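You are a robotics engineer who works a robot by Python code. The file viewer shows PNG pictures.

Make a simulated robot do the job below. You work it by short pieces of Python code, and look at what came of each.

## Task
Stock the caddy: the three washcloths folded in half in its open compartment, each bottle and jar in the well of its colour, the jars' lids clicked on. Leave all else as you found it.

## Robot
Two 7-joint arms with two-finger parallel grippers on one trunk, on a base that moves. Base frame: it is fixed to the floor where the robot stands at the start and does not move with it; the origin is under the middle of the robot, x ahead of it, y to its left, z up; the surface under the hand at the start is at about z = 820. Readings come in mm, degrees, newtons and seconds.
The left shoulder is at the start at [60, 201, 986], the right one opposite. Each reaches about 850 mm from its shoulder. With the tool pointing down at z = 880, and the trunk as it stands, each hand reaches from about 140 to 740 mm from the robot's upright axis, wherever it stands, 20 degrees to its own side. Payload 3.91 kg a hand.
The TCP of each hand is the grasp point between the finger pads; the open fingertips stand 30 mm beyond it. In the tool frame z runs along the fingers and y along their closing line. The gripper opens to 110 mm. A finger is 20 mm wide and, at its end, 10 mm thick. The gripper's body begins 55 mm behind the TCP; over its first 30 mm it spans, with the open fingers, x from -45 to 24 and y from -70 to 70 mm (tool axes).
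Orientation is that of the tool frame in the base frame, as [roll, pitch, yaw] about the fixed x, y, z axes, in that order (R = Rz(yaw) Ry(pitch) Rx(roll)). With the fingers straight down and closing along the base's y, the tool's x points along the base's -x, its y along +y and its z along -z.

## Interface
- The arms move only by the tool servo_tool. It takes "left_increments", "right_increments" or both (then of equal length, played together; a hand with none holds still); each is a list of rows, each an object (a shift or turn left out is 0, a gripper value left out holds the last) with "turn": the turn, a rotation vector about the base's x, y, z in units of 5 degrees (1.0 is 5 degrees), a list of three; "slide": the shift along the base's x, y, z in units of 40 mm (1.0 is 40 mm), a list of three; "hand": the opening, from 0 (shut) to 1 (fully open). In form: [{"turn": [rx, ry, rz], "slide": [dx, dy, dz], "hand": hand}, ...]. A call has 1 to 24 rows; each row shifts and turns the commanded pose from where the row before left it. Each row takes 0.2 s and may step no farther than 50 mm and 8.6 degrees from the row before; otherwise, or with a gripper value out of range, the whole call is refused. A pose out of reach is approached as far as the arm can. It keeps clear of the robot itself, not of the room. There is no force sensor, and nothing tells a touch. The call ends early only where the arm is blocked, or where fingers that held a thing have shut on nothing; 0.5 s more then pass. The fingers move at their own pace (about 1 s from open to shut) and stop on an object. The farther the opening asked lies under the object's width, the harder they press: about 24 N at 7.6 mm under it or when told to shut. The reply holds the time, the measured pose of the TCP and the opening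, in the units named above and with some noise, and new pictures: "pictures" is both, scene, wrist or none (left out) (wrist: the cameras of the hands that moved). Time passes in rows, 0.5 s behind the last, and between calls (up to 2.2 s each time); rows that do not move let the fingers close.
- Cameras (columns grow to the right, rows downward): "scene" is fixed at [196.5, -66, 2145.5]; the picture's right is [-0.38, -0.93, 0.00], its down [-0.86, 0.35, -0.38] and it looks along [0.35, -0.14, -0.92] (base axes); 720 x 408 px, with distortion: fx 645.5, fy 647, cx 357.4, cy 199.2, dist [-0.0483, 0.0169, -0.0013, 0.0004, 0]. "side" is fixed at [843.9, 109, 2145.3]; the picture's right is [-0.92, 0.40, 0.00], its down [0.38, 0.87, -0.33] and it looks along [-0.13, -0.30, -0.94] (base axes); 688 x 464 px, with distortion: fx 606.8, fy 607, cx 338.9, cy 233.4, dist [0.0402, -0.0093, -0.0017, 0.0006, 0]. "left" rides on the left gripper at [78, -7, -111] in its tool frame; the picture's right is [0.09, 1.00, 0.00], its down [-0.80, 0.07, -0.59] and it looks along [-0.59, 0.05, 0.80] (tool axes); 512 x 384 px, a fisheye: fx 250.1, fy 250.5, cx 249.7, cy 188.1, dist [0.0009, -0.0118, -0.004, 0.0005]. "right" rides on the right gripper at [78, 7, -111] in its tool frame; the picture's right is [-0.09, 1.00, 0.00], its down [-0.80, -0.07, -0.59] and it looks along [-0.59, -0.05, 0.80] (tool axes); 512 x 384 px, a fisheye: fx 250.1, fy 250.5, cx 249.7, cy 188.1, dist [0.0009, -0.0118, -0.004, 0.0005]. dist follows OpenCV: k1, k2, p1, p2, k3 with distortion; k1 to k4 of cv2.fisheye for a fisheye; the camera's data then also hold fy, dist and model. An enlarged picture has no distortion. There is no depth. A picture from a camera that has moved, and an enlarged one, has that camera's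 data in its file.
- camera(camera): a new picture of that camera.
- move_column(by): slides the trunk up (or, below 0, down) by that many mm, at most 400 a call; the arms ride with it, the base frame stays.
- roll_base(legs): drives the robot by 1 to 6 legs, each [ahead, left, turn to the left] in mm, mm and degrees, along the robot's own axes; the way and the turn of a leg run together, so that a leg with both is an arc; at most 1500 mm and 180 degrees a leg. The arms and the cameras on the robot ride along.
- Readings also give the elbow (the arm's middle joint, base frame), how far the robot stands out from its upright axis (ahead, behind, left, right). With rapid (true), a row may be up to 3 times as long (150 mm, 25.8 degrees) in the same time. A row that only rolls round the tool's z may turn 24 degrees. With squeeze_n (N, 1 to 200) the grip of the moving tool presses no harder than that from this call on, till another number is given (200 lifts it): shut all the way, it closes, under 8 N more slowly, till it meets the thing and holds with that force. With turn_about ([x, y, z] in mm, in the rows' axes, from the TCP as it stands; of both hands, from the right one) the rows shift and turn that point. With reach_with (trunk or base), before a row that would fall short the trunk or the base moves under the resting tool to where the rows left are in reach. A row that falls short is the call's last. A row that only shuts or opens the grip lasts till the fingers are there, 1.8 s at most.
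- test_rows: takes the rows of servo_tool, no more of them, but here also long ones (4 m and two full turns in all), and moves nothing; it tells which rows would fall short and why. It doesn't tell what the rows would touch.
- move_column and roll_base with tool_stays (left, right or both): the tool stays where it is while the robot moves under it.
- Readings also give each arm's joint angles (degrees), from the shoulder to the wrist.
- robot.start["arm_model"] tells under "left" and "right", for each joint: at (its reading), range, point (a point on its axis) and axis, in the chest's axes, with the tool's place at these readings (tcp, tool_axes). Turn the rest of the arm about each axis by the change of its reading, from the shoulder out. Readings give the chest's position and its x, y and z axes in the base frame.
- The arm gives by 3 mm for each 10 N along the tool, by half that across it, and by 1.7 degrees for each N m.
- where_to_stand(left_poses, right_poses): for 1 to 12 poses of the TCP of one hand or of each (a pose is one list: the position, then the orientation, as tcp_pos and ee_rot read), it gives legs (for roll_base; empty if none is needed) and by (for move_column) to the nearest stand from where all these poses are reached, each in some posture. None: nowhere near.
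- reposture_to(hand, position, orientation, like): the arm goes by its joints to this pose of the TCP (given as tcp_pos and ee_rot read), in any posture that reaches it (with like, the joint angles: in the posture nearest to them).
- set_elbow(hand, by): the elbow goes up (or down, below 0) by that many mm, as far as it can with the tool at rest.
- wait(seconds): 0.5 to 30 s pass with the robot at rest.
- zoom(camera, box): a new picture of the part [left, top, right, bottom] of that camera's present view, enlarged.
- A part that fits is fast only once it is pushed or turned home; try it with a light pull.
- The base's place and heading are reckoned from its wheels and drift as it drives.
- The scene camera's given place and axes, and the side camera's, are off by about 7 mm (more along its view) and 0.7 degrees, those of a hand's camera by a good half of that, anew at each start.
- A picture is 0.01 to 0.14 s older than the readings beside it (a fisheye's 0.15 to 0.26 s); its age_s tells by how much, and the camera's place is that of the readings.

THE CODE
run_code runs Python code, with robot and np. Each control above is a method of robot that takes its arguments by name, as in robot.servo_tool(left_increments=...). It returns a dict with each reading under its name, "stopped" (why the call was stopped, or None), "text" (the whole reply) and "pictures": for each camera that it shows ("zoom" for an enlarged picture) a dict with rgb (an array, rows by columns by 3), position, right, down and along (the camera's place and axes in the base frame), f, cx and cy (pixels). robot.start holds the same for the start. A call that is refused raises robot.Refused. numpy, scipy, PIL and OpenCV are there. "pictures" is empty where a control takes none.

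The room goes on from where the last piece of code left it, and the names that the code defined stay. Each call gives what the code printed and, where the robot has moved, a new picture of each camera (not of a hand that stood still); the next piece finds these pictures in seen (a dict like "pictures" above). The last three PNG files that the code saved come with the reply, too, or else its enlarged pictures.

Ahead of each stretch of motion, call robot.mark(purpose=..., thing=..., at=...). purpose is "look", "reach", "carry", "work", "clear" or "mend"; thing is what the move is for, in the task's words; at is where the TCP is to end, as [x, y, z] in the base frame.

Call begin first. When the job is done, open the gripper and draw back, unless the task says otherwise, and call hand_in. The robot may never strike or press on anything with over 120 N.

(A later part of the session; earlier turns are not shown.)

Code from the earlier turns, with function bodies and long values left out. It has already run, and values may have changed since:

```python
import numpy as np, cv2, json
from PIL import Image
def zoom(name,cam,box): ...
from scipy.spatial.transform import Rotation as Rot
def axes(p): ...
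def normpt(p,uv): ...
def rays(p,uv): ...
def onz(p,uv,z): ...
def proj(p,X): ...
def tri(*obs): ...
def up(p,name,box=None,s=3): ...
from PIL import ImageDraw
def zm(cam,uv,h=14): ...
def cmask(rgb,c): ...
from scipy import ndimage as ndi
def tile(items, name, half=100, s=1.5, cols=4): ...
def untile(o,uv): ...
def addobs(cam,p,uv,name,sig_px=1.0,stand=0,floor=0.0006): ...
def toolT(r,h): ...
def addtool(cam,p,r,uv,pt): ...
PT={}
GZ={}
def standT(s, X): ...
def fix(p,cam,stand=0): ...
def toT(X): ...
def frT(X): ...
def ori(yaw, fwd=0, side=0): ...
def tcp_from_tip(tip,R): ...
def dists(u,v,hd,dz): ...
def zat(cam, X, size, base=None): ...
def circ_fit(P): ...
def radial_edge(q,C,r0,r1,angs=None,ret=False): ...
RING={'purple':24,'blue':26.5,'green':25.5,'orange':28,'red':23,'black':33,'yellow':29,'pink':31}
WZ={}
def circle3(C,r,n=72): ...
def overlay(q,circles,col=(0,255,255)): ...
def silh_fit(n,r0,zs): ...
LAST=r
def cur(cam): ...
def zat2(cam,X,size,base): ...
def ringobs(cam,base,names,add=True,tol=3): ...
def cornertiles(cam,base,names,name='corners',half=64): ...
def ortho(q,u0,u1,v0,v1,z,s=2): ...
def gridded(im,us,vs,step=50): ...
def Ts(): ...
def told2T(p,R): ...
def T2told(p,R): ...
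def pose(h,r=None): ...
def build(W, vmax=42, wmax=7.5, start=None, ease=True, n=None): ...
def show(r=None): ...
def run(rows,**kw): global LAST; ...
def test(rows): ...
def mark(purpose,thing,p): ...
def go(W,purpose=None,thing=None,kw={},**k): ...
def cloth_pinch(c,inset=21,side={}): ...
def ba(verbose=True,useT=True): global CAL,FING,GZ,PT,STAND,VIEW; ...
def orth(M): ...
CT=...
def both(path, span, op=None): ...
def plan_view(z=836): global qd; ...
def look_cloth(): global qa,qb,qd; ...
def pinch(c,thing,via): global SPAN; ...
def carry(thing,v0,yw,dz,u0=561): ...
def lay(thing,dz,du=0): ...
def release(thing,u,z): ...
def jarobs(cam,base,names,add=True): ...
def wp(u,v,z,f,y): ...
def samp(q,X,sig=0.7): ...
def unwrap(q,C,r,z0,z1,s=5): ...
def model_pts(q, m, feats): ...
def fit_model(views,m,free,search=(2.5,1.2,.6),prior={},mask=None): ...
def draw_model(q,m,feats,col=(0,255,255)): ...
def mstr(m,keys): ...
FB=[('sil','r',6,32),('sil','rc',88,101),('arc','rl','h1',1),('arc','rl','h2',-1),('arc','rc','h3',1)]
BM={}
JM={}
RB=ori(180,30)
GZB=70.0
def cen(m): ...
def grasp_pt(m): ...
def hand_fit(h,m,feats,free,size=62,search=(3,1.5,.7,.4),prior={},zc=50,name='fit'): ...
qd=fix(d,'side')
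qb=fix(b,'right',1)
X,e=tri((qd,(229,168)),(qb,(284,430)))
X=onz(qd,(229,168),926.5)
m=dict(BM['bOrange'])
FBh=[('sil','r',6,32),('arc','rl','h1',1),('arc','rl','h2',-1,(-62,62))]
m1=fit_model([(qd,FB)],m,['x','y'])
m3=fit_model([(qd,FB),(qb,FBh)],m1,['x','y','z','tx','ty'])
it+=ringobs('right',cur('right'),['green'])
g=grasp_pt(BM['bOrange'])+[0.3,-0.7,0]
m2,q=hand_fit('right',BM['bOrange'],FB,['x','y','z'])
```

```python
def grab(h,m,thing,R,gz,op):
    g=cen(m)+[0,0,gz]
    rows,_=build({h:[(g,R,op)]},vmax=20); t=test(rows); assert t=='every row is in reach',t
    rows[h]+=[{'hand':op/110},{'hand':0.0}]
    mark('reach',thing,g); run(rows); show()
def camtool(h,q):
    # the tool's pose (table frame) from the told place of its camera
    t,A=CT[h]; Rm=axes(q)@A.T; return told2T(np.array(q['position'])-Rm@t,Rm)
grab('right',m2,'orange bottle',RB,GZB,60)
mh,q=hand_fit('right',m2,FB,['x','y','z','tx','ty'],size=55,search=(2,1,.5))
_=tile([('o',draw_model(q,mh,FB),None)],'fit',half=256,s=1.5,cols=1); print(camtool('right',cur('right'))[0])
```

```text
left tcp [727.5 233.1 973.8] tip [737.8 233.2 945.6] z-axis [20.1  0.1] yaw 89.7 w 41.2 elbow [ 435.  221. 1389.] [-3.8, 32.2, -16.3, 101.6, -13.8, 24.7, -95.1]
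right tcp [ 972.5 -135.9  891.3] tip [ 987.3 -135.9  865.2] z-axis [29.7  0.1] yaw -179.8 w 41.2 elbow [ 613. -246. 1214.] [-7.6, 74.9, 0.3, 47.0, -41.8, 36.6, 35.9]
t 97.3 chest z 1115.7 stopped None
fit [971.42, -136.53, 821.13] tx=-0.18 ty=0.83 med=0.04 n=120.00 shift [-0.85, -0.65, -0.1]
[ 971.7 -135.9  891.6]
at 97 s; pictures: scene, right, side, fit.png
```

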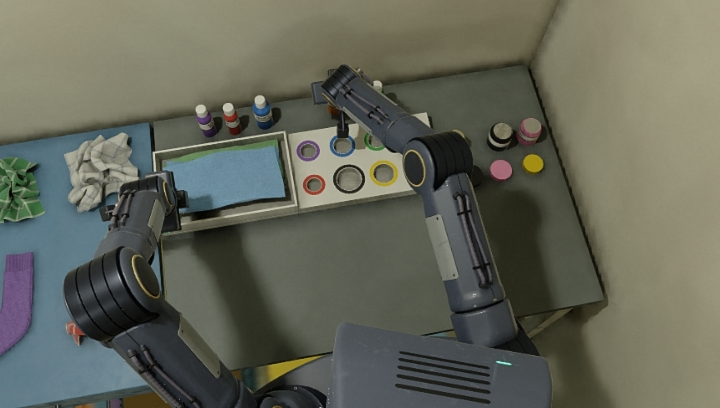

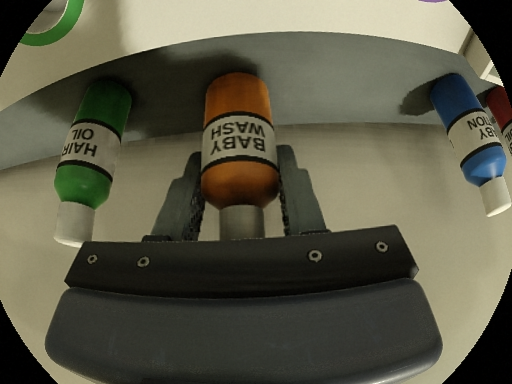

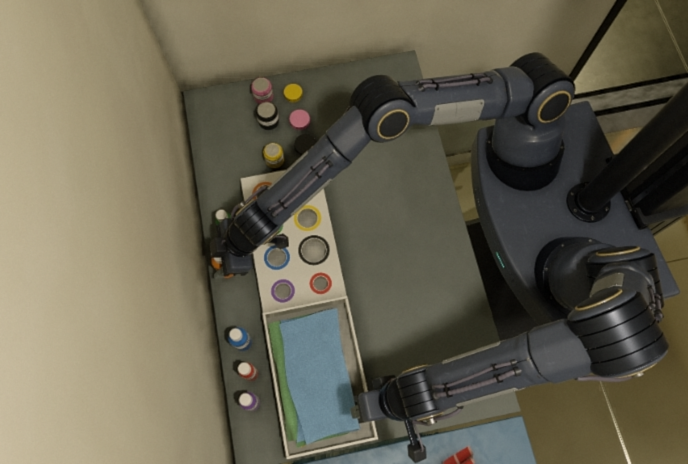

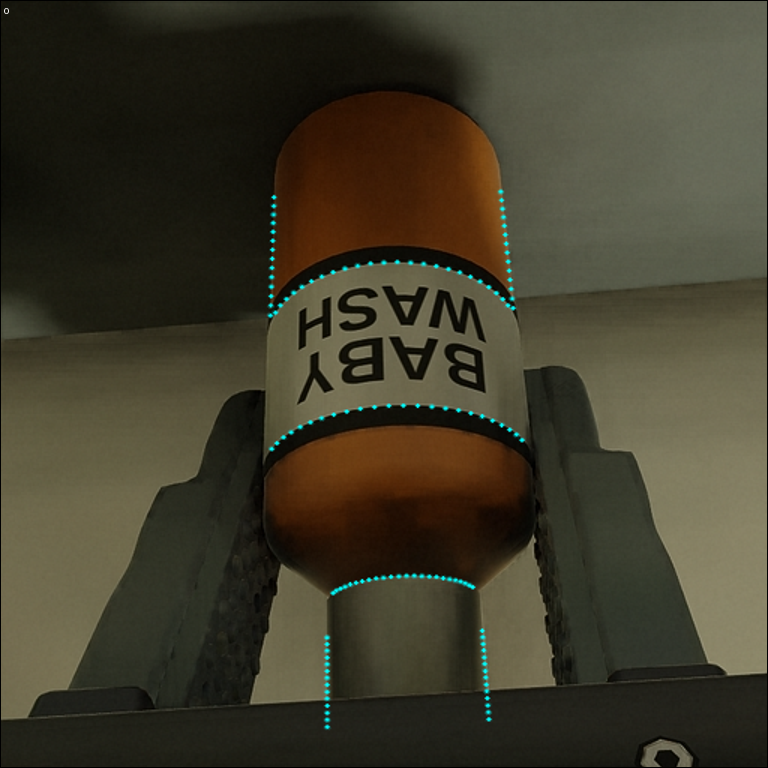

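```python
def m2cam(m,q):
    B=np.array([m['x'],m['y'],m['z']]); Rm=Rot.from_rotvec(np.radians([m['tx'],m['ty'],0])).as_matrix(); A=axes(q)
    return A.T@(B-q['position']),A.T@Rm[:,2]
def cam2m(m,rel,q):
    A=axes(q); B=q['position']+A@rel[0]; ax=A@rel[1]; m=dict(m); m.update(x=B[0],y=B[1],z=B[2],tx=np.degrees(-ax[1]),ty=np.degrees(ax[0])); return m
def well(n): return toT(PT[n])
FBg=[('sil','r',5,32),('sil','rc',86,94),('arc','rl','h1',1),('arc','rl','h2',-1),('arc','rc','h3',1)]
def ring_fit(h,n,base,angs,tol=2.5):
    # the ring, with its known radius, from its visible part
    p=zat2(h,PT[n],RING[n]+8,base); q=fix(p,h,1)
    m=dict(x=PT[n][0],y=PT[n][1],z=GZ['deck'],tx=0,ty=0,r=RING[n]); F=[('arc','r',0.0,0,a) for a in angs]
    m=fit_model([(q,F)],m,['x','y'],search=(tol,1.2,.6)); m3=fit_model([(q,F)],m,['x','y','z'],search=(.6,.4))
    print('ring',mstr(m,['med','n']),'vs map',(cen(m)-well(n)).round(2).tolist(),'| z free',mstr(m3,['med']))
    return m,m3,draw_model(q,m3,F)
def hover_check(h,m,rel,n,feats,angs=[(-125,125)],zc=40,size=62):
    base=cur(h); mg=cam2m(m,rel,fix(base,h,1))
    mb,q=hand_fit(h,mg,feats,['x','y','z','tx','ty'],size=size,search=(2,1,.5),zc=zc)
    mr,mr3,im=ring_fit(h,n,base,angs)
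    print('ring - bottom: fixed z',(cen(mr)-cen(mb)).round(2).tolist(),' free z',(cen(mr3)-cen(mb)).round(2).tolist())
    _=tile([('b',draw_model(q,mb,feats),None),('ring',im,None)],'fit',half=256,s=1.4,cols=2)
    return mb,mr,mr3
REL=m2cam(mh,q); OFF=pose('right')[0]-cen(m2); print(OFF)
w=well('orange'); tgt=np.r_[w[:2],w[2]+6]+OFF
go({'right':[((969,-136,922),RB,0),((925,-144,944),RB,0),((868,-205,945),RB,0),(tgt+[1,10,10],RB,0),(tgt,RB,0)]},'carry','orange bottle',vmax=[20,28,32,30,12]); show()
mb,mr,mr3=hover_check('right',mh,REL,'orange',FBg)
```

```text
[ 0.2 -0.1 70.1]
left tcp [727.5 232.7 973.9] tip [737.8 232.8 945.7] z-axis [20.1  0.2] yaw 89.7 w 41.2 elbow [ 436.  221. 1389.] [-3.7, 32.3, -16.2, 101.5, -13.8, 24.6, -95.1]
right tcp [ 856.3 -286.6  928. ] tip [ 871.3 -286.7  902. ] z-axis [30. -0.] yaw 179.9 w 41.2 elbow [ 544. -342. 1333.] [-0.1, 47.0, -7.6, 90.0, -48.9, 16.0, 39.7]
t 99.9 chest z 1116.4 stopped None
fit [855.82, -287.26, 857.67] tx=-0.23 ty=0.53 med=0.04 n=128.00 shift [0.09, -0.01, -0.04]
ring [854.71, -287.73, 851.81] med=0.08 n=50.00 vs map [-1.68, -1.14, 0.02] | z free [855.13, -287.79, 851.16] med=0.04
ring - bottom: fixed z [-1.11, -0.46, -5.86]  free z [-0.68, -0.52, -6.51]
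at 100 s; pictures: scene, right, side, fit.png
```

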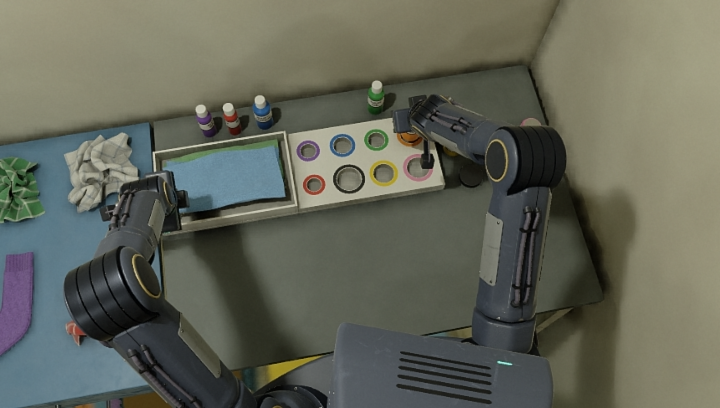

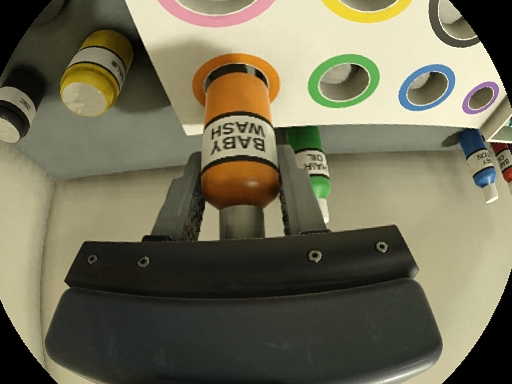

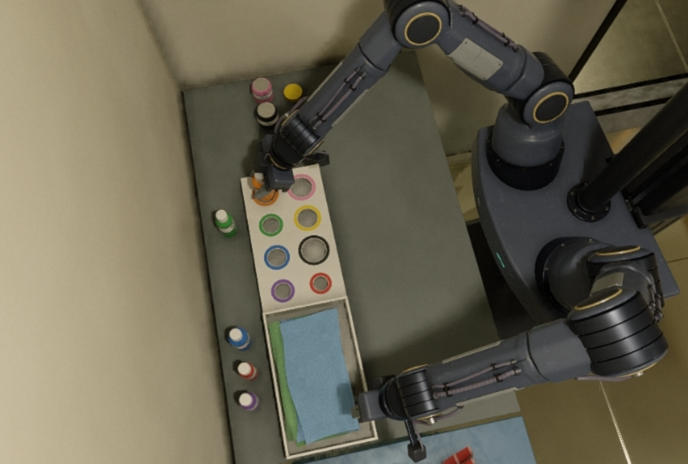

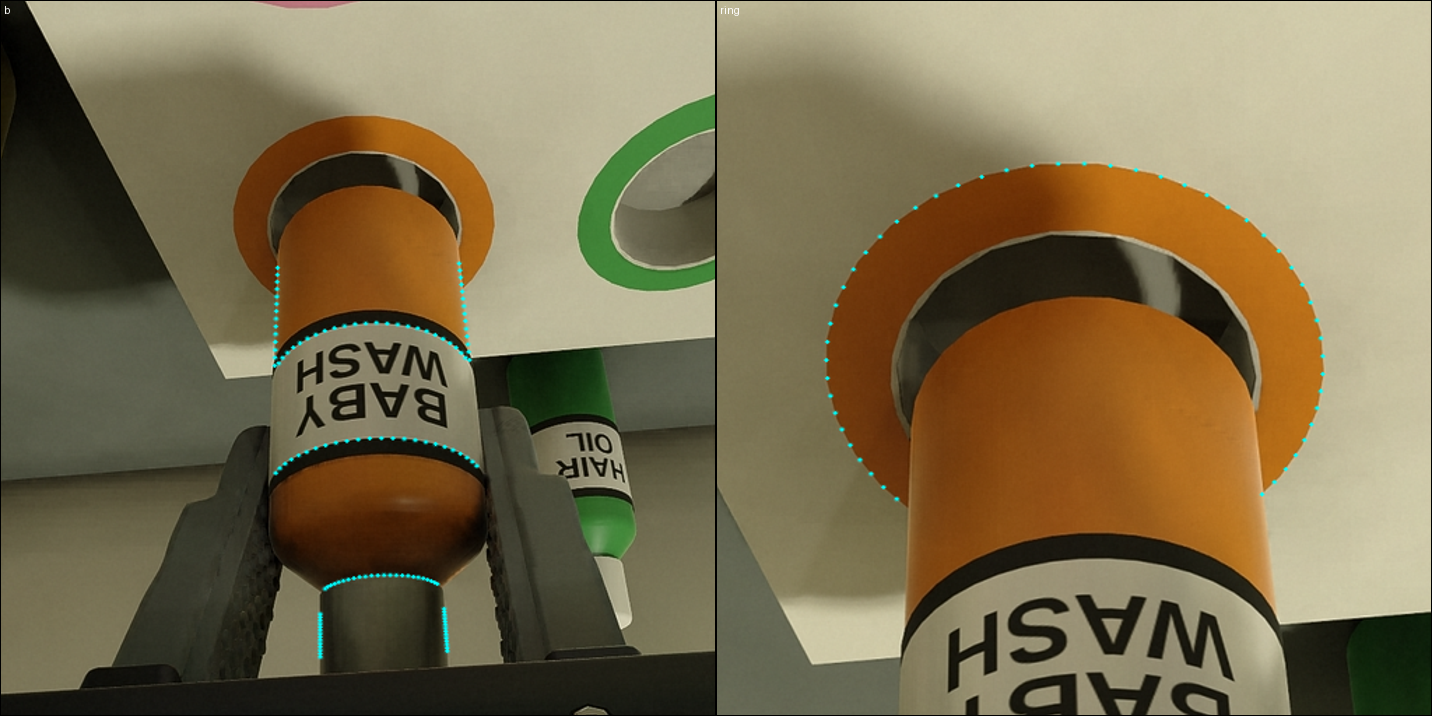

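```python
base=cur('right'); p=zat2('right',PT['green'],32,base); q=fix(p,'right',1)
m=dict(x=PT['green'][0],y=PT['green'][1],z=GZ['deck'],tx=0,ty=0,r=RING['green']); F=[('arc','r',0.0,0,(-180,175))]
m=fit_model([(q,F)],m,['x','y','z']); m.update(ri=19.4,hf=-23)
F2=[('arc','ri',0.0,0,(-40,40))]; m=fit_model([(q,F2)],m,['ri'],search=(.4,.3))
F3=[('arc','ri','hf',0,(140,220))]; m=fit_model([(q,F3)],m,['hf'],search=(3,1.5,.7)); print(mstr(m,['ri','hf','med','n']))
_=tile([('g',draw_model(q,m,F+F2+F3),None)],'fit',half=256,s=1.5,cols=1)
```

```text
[855.41, -209.54, 850.84] ri=19.90 hf=-21.06 med=0.10 n=16.00
at 100 s; pictures: fit.png
```

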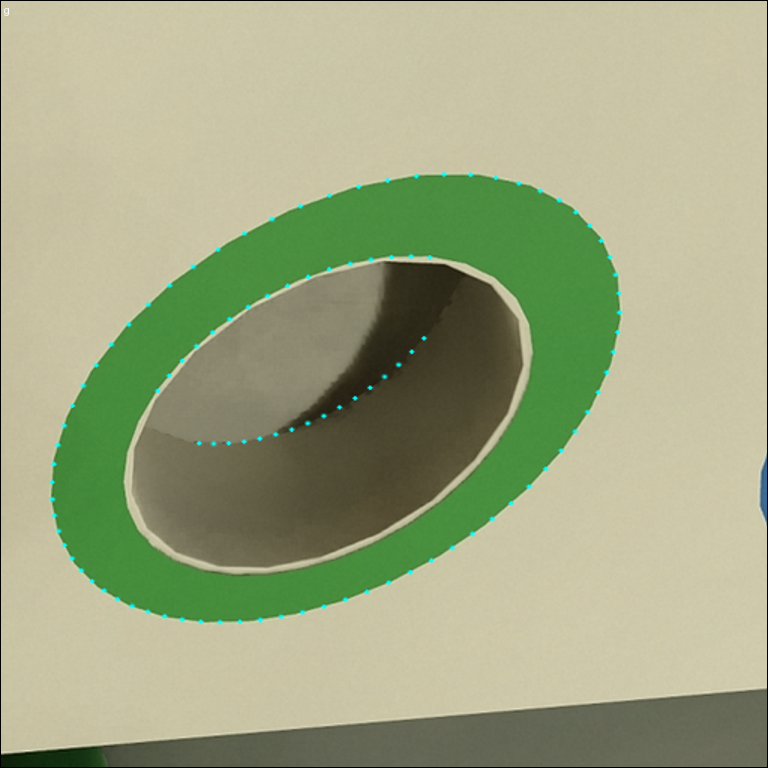

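```python
def rel_move(h,ds,op=None,vmax=10,turn=None,**k):
    p,R=pose(h)
    if turn is not None: R=Rot.from_rotvec(np.radians(turn)).as_matrix()@R
    rows,_=build({h:[(p+np.array(d,float),R,op) for d in ds]},vmax=vmax,**k); t=test(rows); assert t=='every row is in reach',t
    return rows
DEPTH=22.0
def insert(h,mb,mr3,n,thing,feats,angs=[(-110,110)],zc=40,size=62):
    rel=m2cam(mb,fix(cur(h),h,1)); d=cen(mr3)-cen(mb)
    mark('carry',thing,pose(h)[0]+d-[0,0,DEPTH])
    run(rel_move(h,[[d[0],d[1],min(0,d[2]+3)],[d[0],d[1],d[2]-4]],vmax=5))
    mb,mr,mr3=hover_check(h,mb,rel,n,feats,angs,zc,size); d=cen(mr3)-cen(mb)
    if d[2]<2.5 or np.hypot(d[0],d[1])>1.6: print('NOT IN'); return mb,mr3,False
    run(rel_move(h,[[d[0]*.7,d[1]*.7,d[2]-DEPTH-.3]],vmax=8))
    mb,mr,mr3=hover_check(h,mb,rel,n,feats,angs,zc,size); show(); return mb,mr3,True
FBi=[('sil','r',24,33),('sil','rc',86,94),('arc','rl','h1',1),('arc','rl','h2',-1),('arc','rc','h3',1)]
mb,mr3,ok=insert('right',mb,mr3,'orange','orange bottle',FBi)
```

```text
fit [856.14, -287.61, 846.83] tx=-0.11 ty=0.32 med=0.04 n=128.00 shift [0.18, 0.3, 0.03]
ring [854.74, -287.02, 851.81] med=0.08 n=44.00 vs map [-1.65, -0.44, 0.02] | z free [855.2, -287.07, 851.16] med=0.04
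ring - bottom: fixed z [-1.4, 0.59, 4.98]  free z [-0.94, 0.53, 4.33]
fit [855.09, -287.21, 833.26] tx=-0.12 ty=0.44 med=0.04 n=127.00 shift [-0.13, 0.22, 0.11]
ring [854.98, -287.2, 851.81] med=0.04 n=44.00 vs map [-1.41, -0.61, 0.02] | z free [855.05, -287.21, 851.72] med=0.03
ring - bottom: fixed z [-0.11, 0.01, 18.55]  free z [-0.04, 0.01, 18.46]
left tcp [726.8 232.8 974.2] tip [737.1 232.9 946. ] z-axis [20.1  0.2] yaw 89.7 w 41.2 elbow [ 436.  221. 1389.] [-3.7, 32.3, -16.2, 101.5, -13.8, 24.6, -95.1]
right tcp [ 855.7 -287.   903.4] tip [ 870.7 -287.   877.4] z-axis [30. -0.] yaw 179.9 w 41.2 elbow [ 557. -331. 1321.] [-1.2, 50.4, -10.9, 89.7, -49.7, 12.1, 41.9]
t 102.2 chest z 1116.7 stopped None
at 102 s; pictures: scene, right, side, fit.png
```

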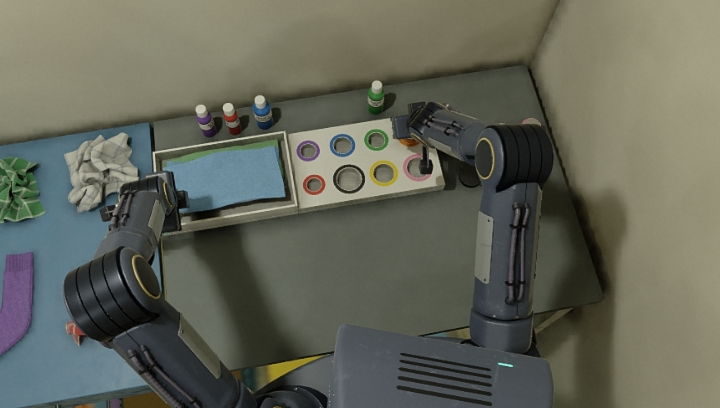

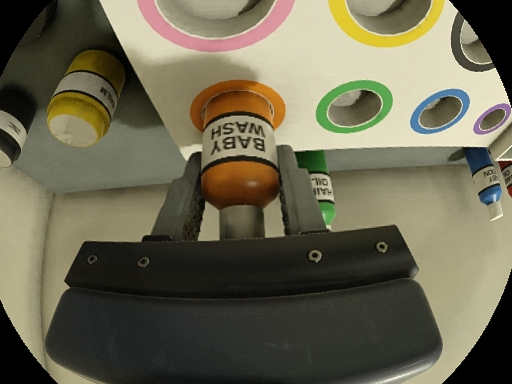

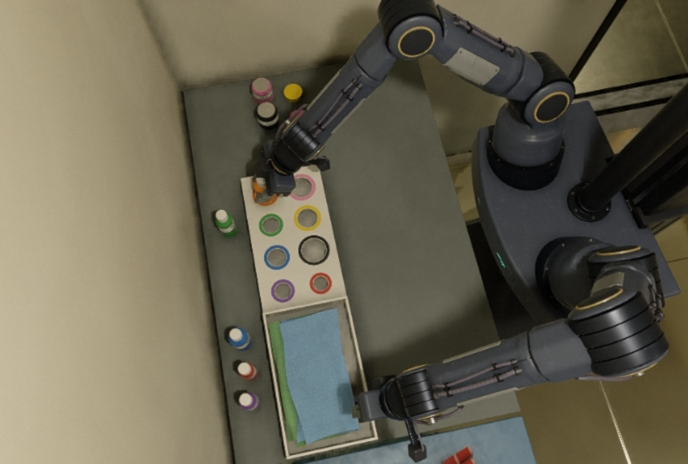

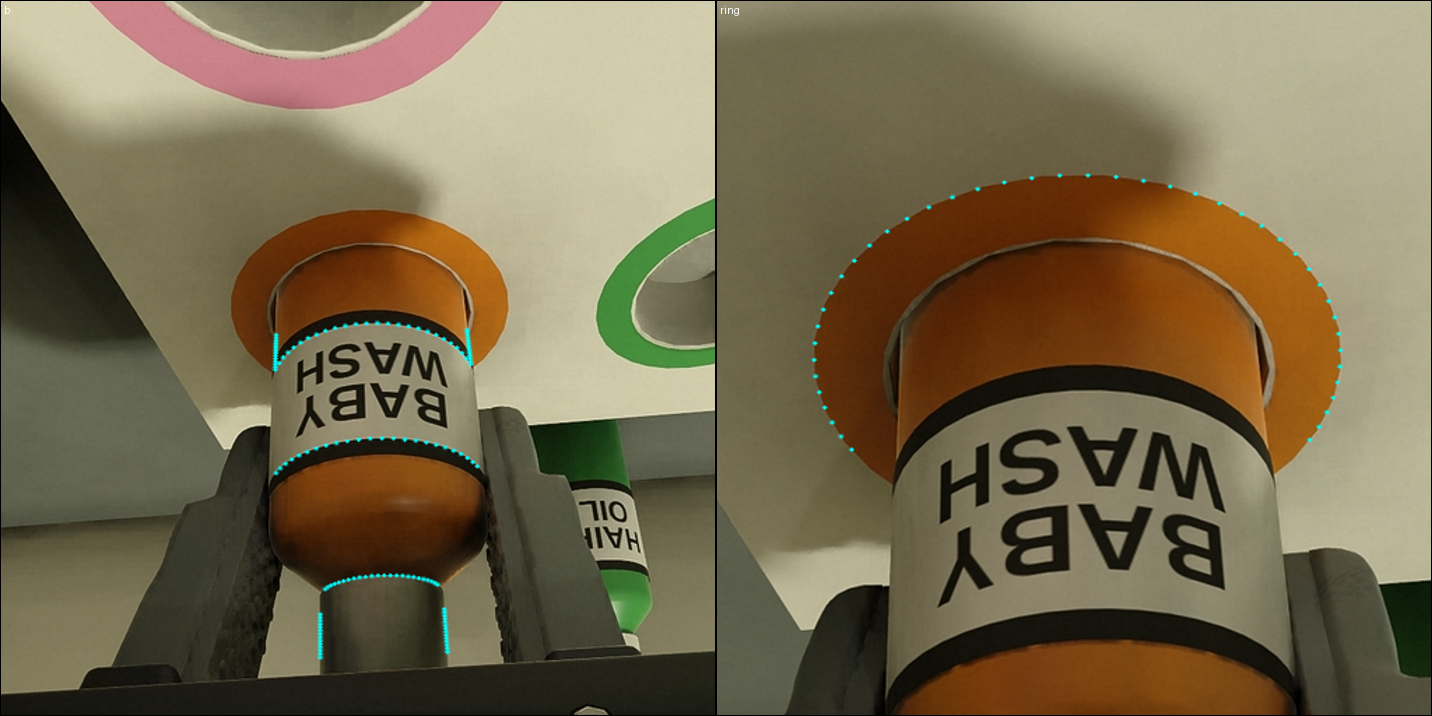

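```python
it=[];DEP={}
for n in RING:
    q=fix(WZ['scene',n],'scene')
    m=dict(x=PT[n][0],y=PT[n][1],z=GZ['deck'],tx=0,ty=0,r=RING[n],ri=RING[n]-8.5); 
    m=fit_model([(q,[('arc','r',0.0,0,(-180,175))])],m,['x','y'])
    hs=np.arange(-30,-8,.25); sc=[]
    d=q['position'][:2]-PT[n][:2]; a=np.arctan2(d[1],d[0])+np.radians(np.linspace(125,235,40))
    prof=np.array([samp(q,np.c_[m['x']+m['ri']*np.cos(a),m['y']+m['ri']*np.sin(a),np.full(40,m['z']+h)]).sum(1) for h in hs])
    g=np.abs(ndi.gaussian_filter1d(prof,2,axis=0,order=1)).mean(1); m['hf']=hs[np.argmax(g)]; DEP[n]=-m['hf']; print(n,m['hf'])
    it.append((n,draw_model(q,m,[('arc','ri','hf',0,(125,235))]),None))
_=tile(it,'wells',half=205,s=.95,cols=4)
```

```text
purple -20.5
blue -20.25
green -20.5
orange -20.25
red -20.5
black -20.5
yellow -20.25
pink -20.5
at 102 s; pictures: wells.png
```

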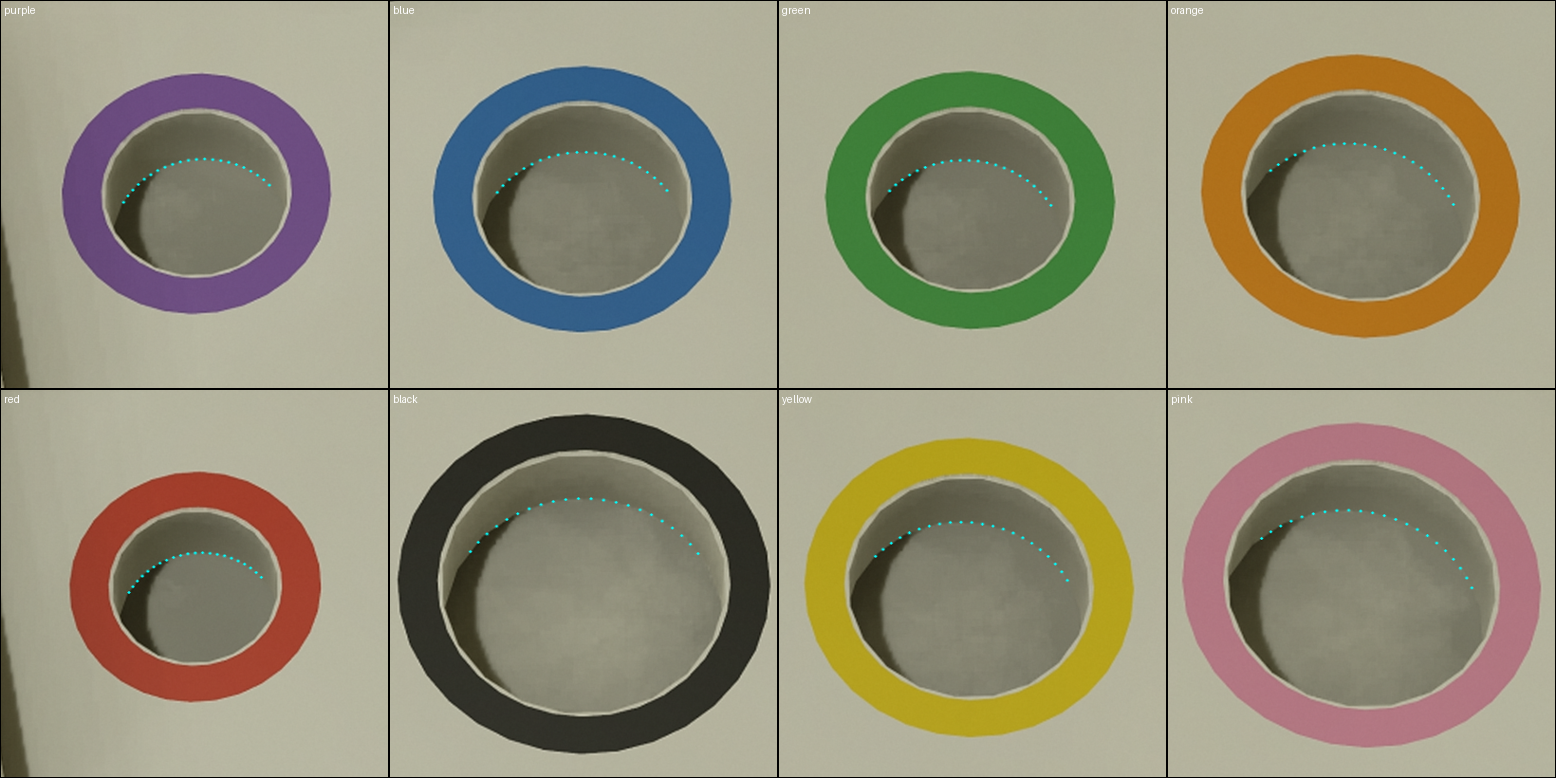

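```python
base=cur('right')
for n,hv in(('green',True),('blue',True)):
    views=[];ms=[]
    for q in [fix(WZ['scene',n],'scene'),fix(WZ['side',n],'side'),fix(zat2('right',PT[n],34,base),'right',1)]:
        m=dict(x=PT[n][0],y=PT[n][1],z=GZ['deck'],tx=0,ty=0,r=RING[n],hf=-21,ri=RING[n]-8.6)
        m=fit_model([(q,[('arc','r',0.0,0,(-180,175))])],m,['x','y'] if q['f']>5000 else ['x','y','z'])
        out=[]
        for ri in (RING[n]-9.6,RING[n]-8.6,RING[n]-7.6):
            hs=np.arange(-30,-12,.1); d=q['position'][:2]-PT[n][:2]; a=np.arctan2(d[1],d[0])+np.radians(np.linspace(150,210,40))
            prof=np.array([samp(q,np.c_[m['x']+ri*np.cos(a),m['y']+ri*np.sin(a),np.full(40,m['z']+h)]).sum(1) for h in hs])
            out.append(round(hs[np.argmax(np.abs(ndi.gaussian_filter1d(prof,4,axis=0,order=1)).mean(1))],1))
        print(n,round(q['f']),mstr(m,[]),out)
# the caddy's near face, unrolled
c=robot.zoom(camera='scene',box=[330,185,375,215])['pictures']['zoom']; qc=fix(c,'scene')
u0=toT(PT['cad_NR'])[0]; zs=np.arange(860,812,-.1); vs=np.linspace(-100,-160,300); V,Zz=np.meshgrid(vs,zs)
im=samp(qc,frT(np.stack([np.full(V.shape,u0),V,Zz],-1))); im=Image.fromarray(np.clip(im*1.3,0,255).astype(np.uint8)); d=ImageDraw.Draw(im)
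for zz in range(814,860,2): y=(860-zz)*10; d.line([0,y,10,y],fill=(255,0,0)); d.text((12,y-5),str(zz),fill=(255,0,0))
im.save('face.png'); print(u0)
```

```text
green 8070 [856.44, -208.46, 851.81]  [np.float64(-18.4), np.float64(-20.4), np.float64(-22.3)]
green 8187 [856.51, -208.69, 851.81]  [np.float64(-17.7), np.float64(-20.4), np.float64(-23.1)]
green 907 [855.4, -208.99, 851.27]  [np.float64(-19.3), np.float64(-20.1), np.float64(-20.9)]
blue 7831 [856.32, -130.53, 851.81]  [np.float64(-18.1), np.float64(-20.1), np.float64(-22.2)]
blue 8187 [856.48, -130.69, 851.81]  [np.float64(-17.1), np.float64(-20.2), np.float64(-23.4)]
blue 688 [855.01, -131.14, 851.55]  [np.float64(-23.0), np.float64(-22.7), np.float64(-23.3)]
722.8750289058266
at 102 s; pictures: face.png
```

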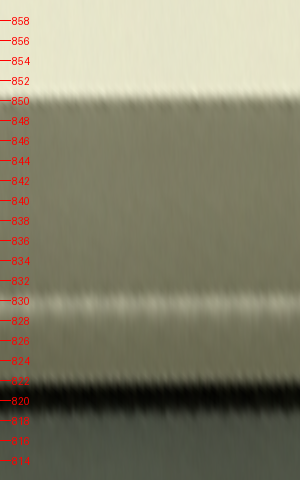

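```python
mark('clear','orange bottle',pose('right')[0]); run({'right':[{'hand':58/110}]}); show()
base=cur('right'); mb2,q=hand_fit('right',mb,FBi,['x','y','z','tx','ty'],search=(3,1.5,.7,.4)); mr,mr3,im=ring_fit('right','orange',base,[(-110,110)])
print(cen(mr3)-cen(mb2)); _=tile([('b',draw_model(q,mb2,FBi),None),('ring',im,None)],'fit',half=256,s=1.4,cols=2)
```

```text
left tcp [727.3 232.9 974.1] tip [737.6 233.  945.9] z-axis [20.1  0.2] yaw 89.7 w 41.2 elbow [ 436.  221. 1389.] [-3.8, 32.3, -16.2, 101.5, -13.8, 24.6, -95.1]
right tcp [ 854.8 -287.2  899.3] tip [ 869.8 -287.2  873.3] z-axis [30. -0.] yaw 179.9 w 58.2 elbow [ 557. -329. 1320.] [-1.5, 50.7, -11.6, 89.9, -49.9, 11.4, 42.3]
t 102.9 chest z 1116.4 stopped None
fit [854.62, -287.18, 833.82] tx=0.39 ty=0.74 med=0.05 n=123.00 shift [-0.47, 0.03, 0.56]
ring [855.04, -287.34, 851.81] med=0.07 n=44.00 vs map [-1.34, -0.75, 0.02] | z free [854.63, -287.3, 852.31] med=0.04
[ 0.  -0.1 18.5]
at 103 s; pictures: scene, right, side, fit.png
```

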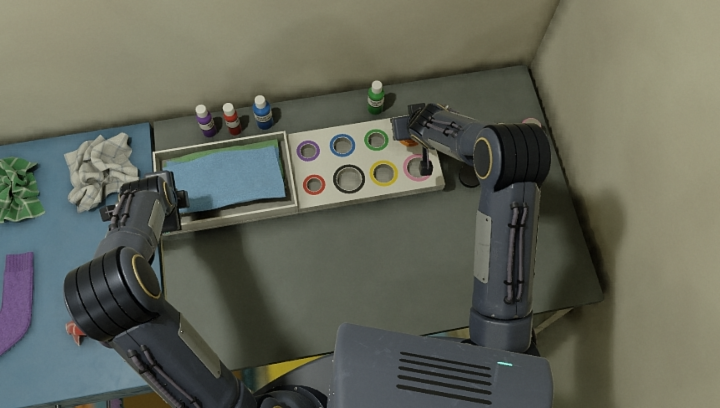

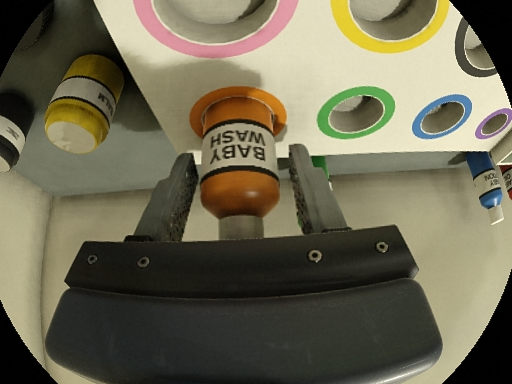

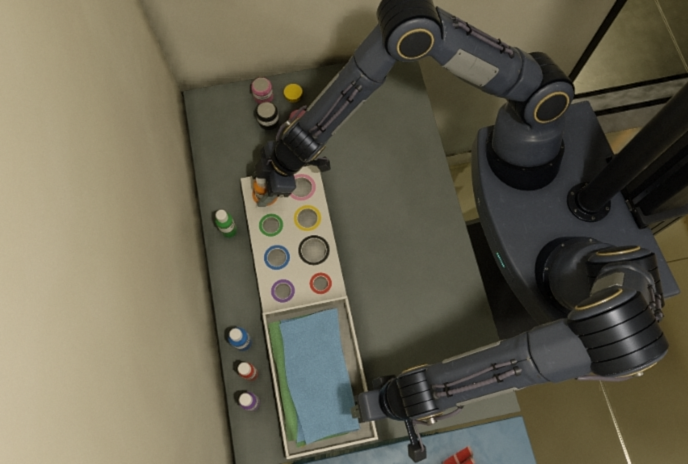

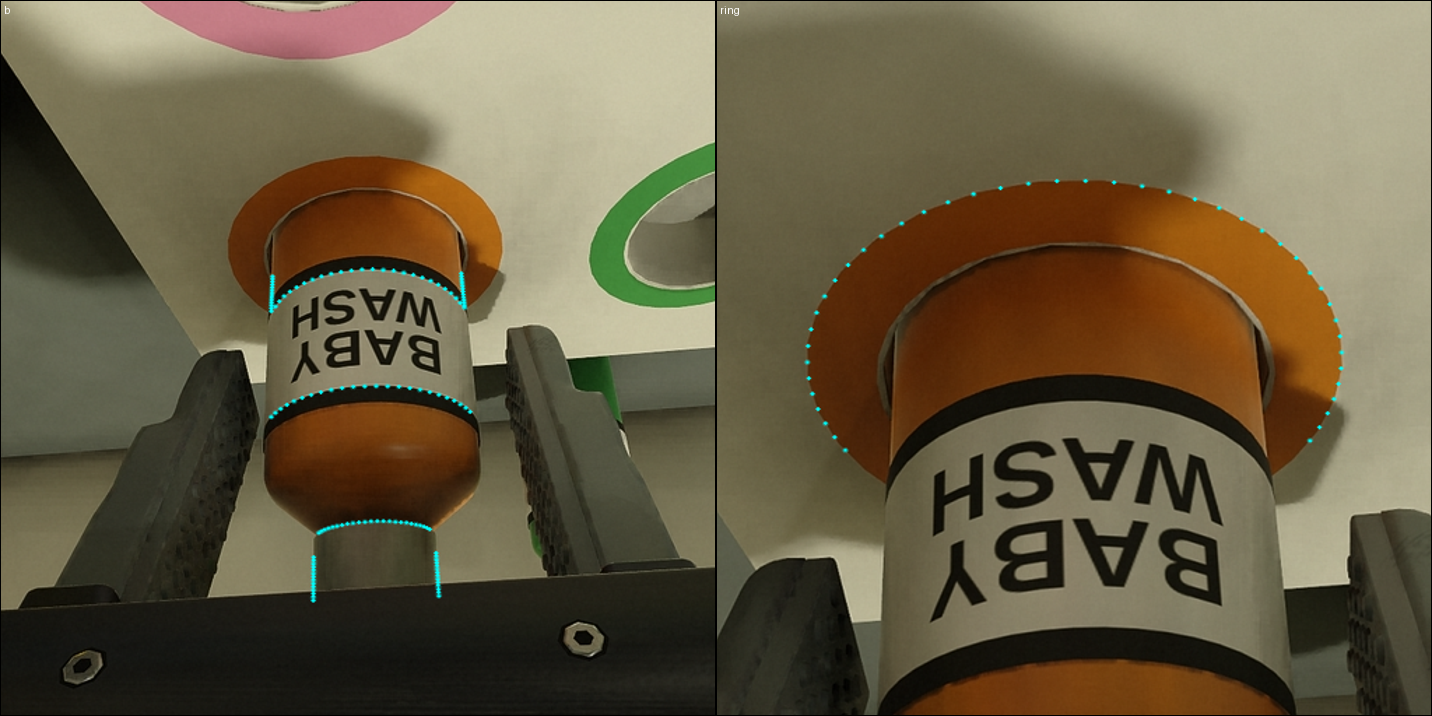

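```python
show()
p0=pose('right')[0]; g=grasp_pt(BM['bGreen'])
mark('clear','orange bottle',p0-80*RB[:,2])
run(rel_move('right',[-80*RB[:,2]],vmax=24))
go({'right':[((832,-252,992),RB,56),((890,-228,988),RB,56),(g-60*RB[:,2],RB,56)]},'reach','green bottle',vmax=[26,26,20]); show()
m2,q=hand_fit('right',BM['bGreen'],FB,['x','y','z'])
_=tile([('g',draw_model(q,m2,FB),None)],'fit',half=256,s=1.2,cols=1)
```

```text
left tcp [727.3 232.9 974.1] tip [737.6 233.  945.9] z-axis [20.1  0.2] yaw 89.7 w 41.2 elbow [ 436.  221. 1389.] [-3.8, 32.3, -16.2, 101.5, -13.8, 24.6, -95.1]
right tcp [ 854.8 -287.2  899.3] tip [ 869.8 -287.2  873.3] z-axis [30. -0.] yaw 179.9 w 58.2 elbow [ 557. -329. 1320.] [-1.5, 50.7, -11.6, 89.9, -49.9, 11.4, 42.3]
t 102.9 chest z 1116.4 stopped None
left tcp [727.3 232.9 974. ] tip [737.6 233.  945.8] z-axis [20.1  0.2] yaw 89.7 w 41.2 elbow [ 435.  218. 1390.] [-4.8, 32.4, -17.6, 101.6, -12.1, 24.5, -96.5]
right tcp [ 924.5 -226.5  944.3] tip [ 939.4 -226.5  918.3] z-axis [29.9 -0. ] yaw 179.9 w 55.2 elbow [ 575. -311. 1298.] [-2.7, 56.2, -1.6, 70.5, -42.8, 29.0, 34.7]
t 106.4 chest z 1116.0 stopped None
fit [955.3, -226.74, 821.27] tx=0.00 ty=0.00 med=0.07 n=128.00 shift [0.73, -0.39, -0.73]
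at 106 s; pictures: scene, right, side, fit.png
```

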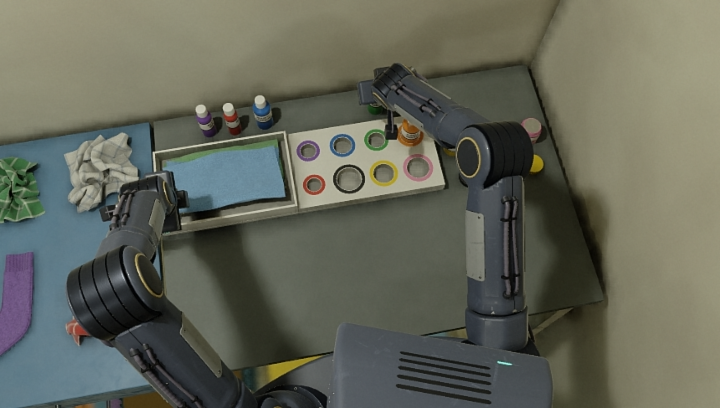

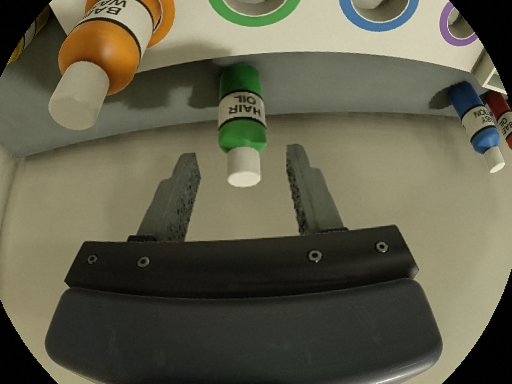

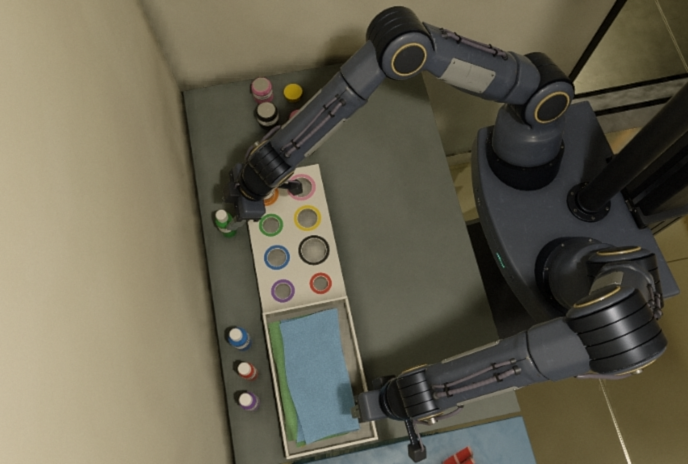

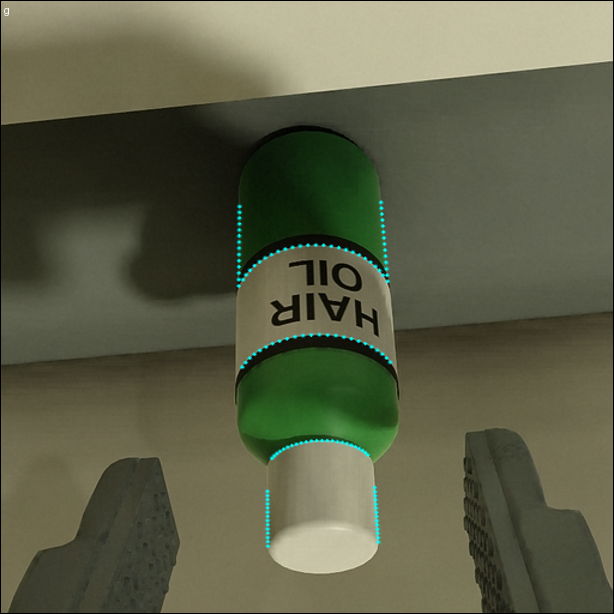

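```python
grab('right',m2,'green bottle',RB,GZB,56)
mh,q=hand_fit('right',m2,FBg,['x','y','z','tx','ty'],size=55,search=(2,1,.5))
assert abs(LAST['right_width']-35.3)<2 and mh['med']<0.12
REL=m2cam(mh,q); OFF=pose('right')[0]-cen(mh); print(OFF)
w=well('green')+[-1.1,-.7,0]; tgt=np.r_[w[:2],w[2]+5]+OFF
go({'right':[((953,-226,920),RB,0),((922,-221,941),RB,0),(tgt+[10,-1,12],RB,0),(tgt,RB,0)]},'carry','green bottle',vmax=[20,26,26,12]); show()
mb,mr,mr3=hover_check('right',mh,REL,'green',FBg)
```

```text
left tcp [727.4 232.9 973.9] tip [737.7 233.  945.7] z-axis [20.1  0.2] yaw 89.7 w 41.2 elbow [ 435.  218. 1390.] [-4.8, 32.4, -17.6, 101.6, -12.1, 24.5, -96.5]
right tcp [ 955.  -227.3  891. ] tip [ 970.  -227.3  865. ] z-axis [30. -0.] yaw 179.9 w 35.0 elbow [ 603. -304. 1245.] [0.0, 66.1, -0.9, 60.0, -42.0, 28.4, 31.8]
t 109.0 chest z 1116.0 stopped None
fit [953.7, -227.85, 821.11] tx=-0.36 ty=0.94 med=0.04 n=128.00 shift [-1.6, -1.1, -0.16]
[ 1.3  0.6 69.9]
left tcp [727.6 233.  973.8] tip [737.9 233.1 945.6] z-axis [20.1  0.2] yaw 89.7 w 41.2 elbow [ 436.  218. 1390.] [-4.8, 32.5, -17.6, 101.5, -12.1, 24.5, -96.5]
right tcp [ 856.3 -208.1  926.5] tip [ 871.3 -208.2  900.5] z-axis [30.  -0.1] yaw 179.9 w 35.0 elbow [ 551. -280. 1333.] [-12.5, 51.6, -12.7, 88.5, -49.6, 17.4, 50.8]
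t 111.1 chest z 1116.3 stopped None
fit [855.0, -208.63, 856.74] tx=-0.19 ty=0.89 med=0.04 n=128.00 shift [-0.09, 0.28, -0.0]
ring [854.37, -208.77, 851.81] med=0.09 n=50.00 vs map [-2.1, -0.2, -0.0] | z free [854.99, -208.88, 850.9] med=0.03
ring - bottom: fixed z [-0.63, -0.14, -4.93]  free z [-0.0, -0.24, -5.84]
at 111 s; pictures: scene, right, side, fit.png
```

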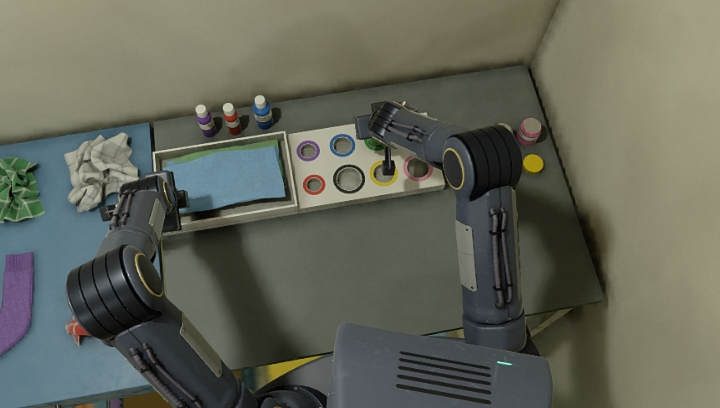

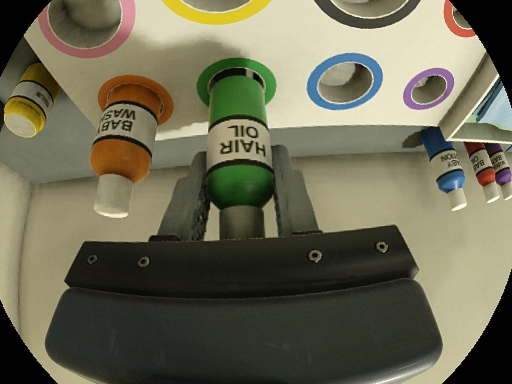

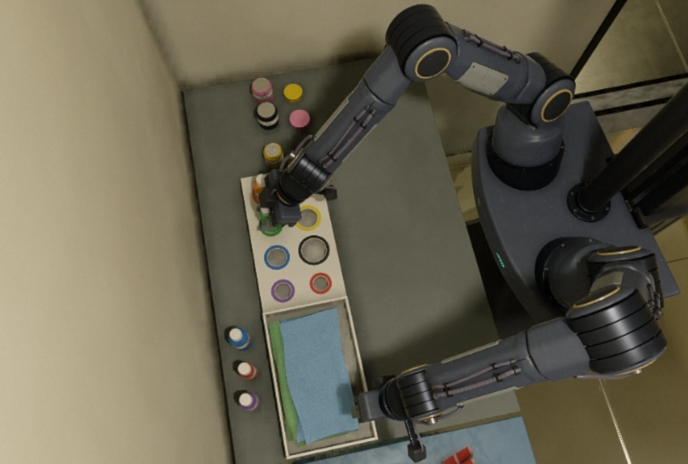

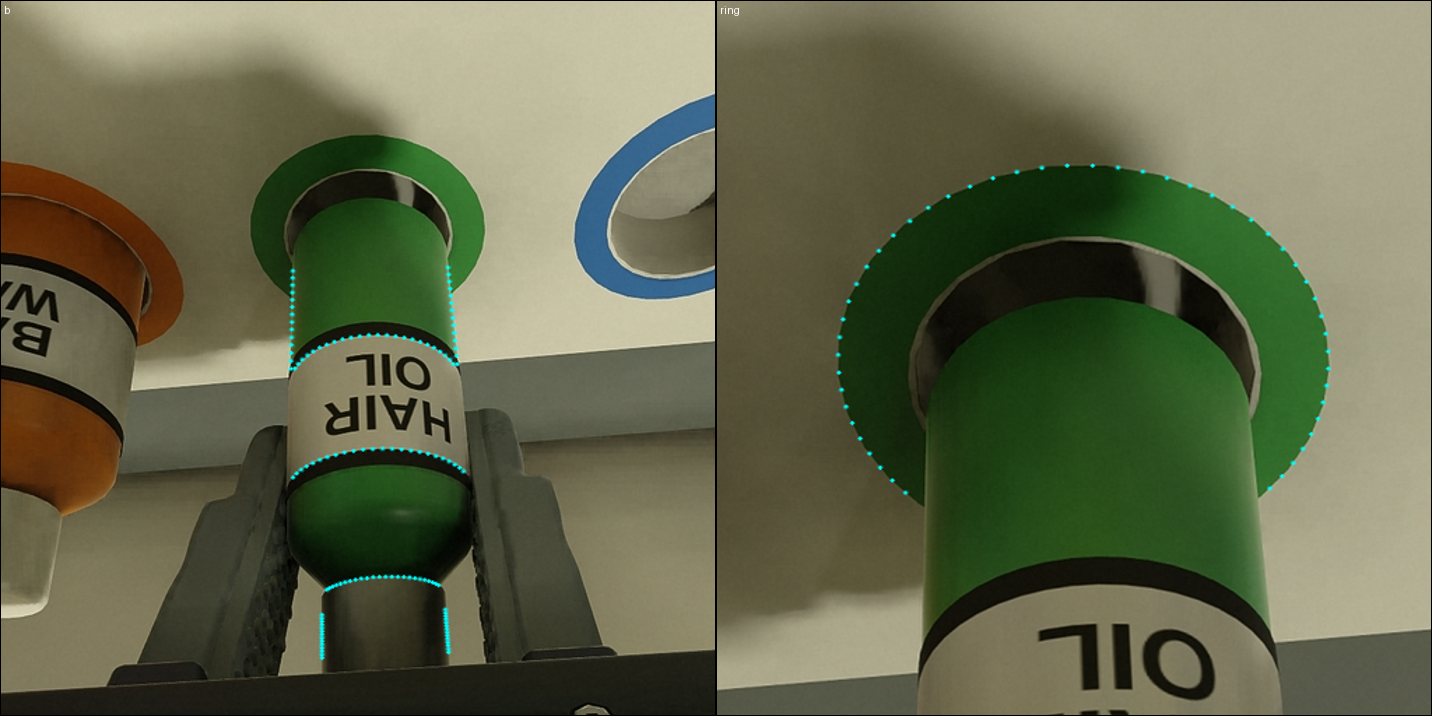

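```python
DEPTH=19.3
def insert(h,mb,mr3,n,thing,feats,angs=[(-110,110)],zc=40,size=62,bias=(-.3,0)):
    rel=m2cam(mb,fix(cur(h),h,1)); d=cen(mr3)-cen(mb)+[bias[0],bias[1],0]
    mark('carry',thing,pose(h)[0]+d-[0,0,DEPTH])
    run(rel_move(h,[[d[0],d[1],min(-.1,d[2]+3)],[d[0],d[1],d[2]-5]],vmax=5))
    mb,mr,mr3=hover_check(h,mb,rel,n,feats,angs,zc,size); d=cen(mr3)-cen(mb)
    if d[2]<3.2 or np.hypot(d[0],d[1])>1.6: print('NOT IN'); return mb,mr3,False
    run(rel_move(h,[[d[0]*.6,d[1]*.6,d[2]-DEPTH]],vmax=7))
    mb,mr,mr3=hover_check(h,mb,rel,n,feats,angs,zc,size); show(); d=cen(mr3)-cen(mb)
    return mb,mr3,d[2]>17
mb,mr3,ok=insert('right',mb,mr3,'green','green bottle',FBi)
if ok:
    mark('clear','green bottle',pose('right')[0]); run({'right':[{'hand':52/110}]})
    base=cur('right'); mb2,q=hand_fit('right',mb,FBi,['x','y','z','tx','ty'],search=(3,1.5,.7,.4)); mr,mr3,im=ring_fit('right','green',base,[(-110,110)]); print(cen(mr3)-cen(mb2))
```

```text
fit [855.09, -209.07, 846.79] tx=-0.13 ty=0.78 med=0.05 n=128.00 shift [0.16, 0.15, -0.04]
ring [854.56, -209.4, 851.81] med=0.09 n=44.00 vs map [-1.92, -0.83, -0.0] | z free [855.36, -209.53, 850.71] med=0.04
ring - bottom: fixed z [-0.53, -0.33, 5.02]  free z [0.28, -0.47, 3.92]
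fit [855.01, -209.35, 833.24] tx=-0.18 ty=0.69 med=0.04 n=128.00 shift [0.07, 0.13, 0.02]
ring [855.06, -209.31, 851.81] med=0.06 n=44.00 vs map [-1.41, -0.74, -0.0] | z free [855.43, -209.35, 851.37] med=0.03
ring - bottom: fixed z [0.06, 0.04, 18.57]  free z [0.42, -0.0, 18.13]
left tcp [727.1 232.9 974.2] tip [737.4 233.  946. ] z-axis [20.1  0.2] yaw 89.7 w 41.2 elbow [ 436.  218. 1390.] [-4.8, 32.4, -17.6, 101.6, -12.0, 24.5, -96.6]
right tcp [ 856.2 -208.8  903.1] tip [ 871.2 -208.9  877.1] z-axis [30.1 -0.1] yaw -180.0 w 35.0 elbow [ 561. -267. 1321.] [-13.4, 54.9, -15.7, 88.2, -50.3, 13.8, 53.1]
t 113.2 chest z 1116.5 stopped None
fit [854.91, -209.75, 834.29] tx=0.42 ty=0.88 med=0.05 n=127.00 shift [-0.09, -0.41, 1.05]
ring [856.16, -209.98, 851.81] med=0.09 n=44.00 vs map [-0.32, -1.41, -0.0] | z free [855.27, -209.9, 852.83] med=0.03
[ 0.4 -0.2 18.5]
at 114 s; pictures: scene, right, side, fit.png
```

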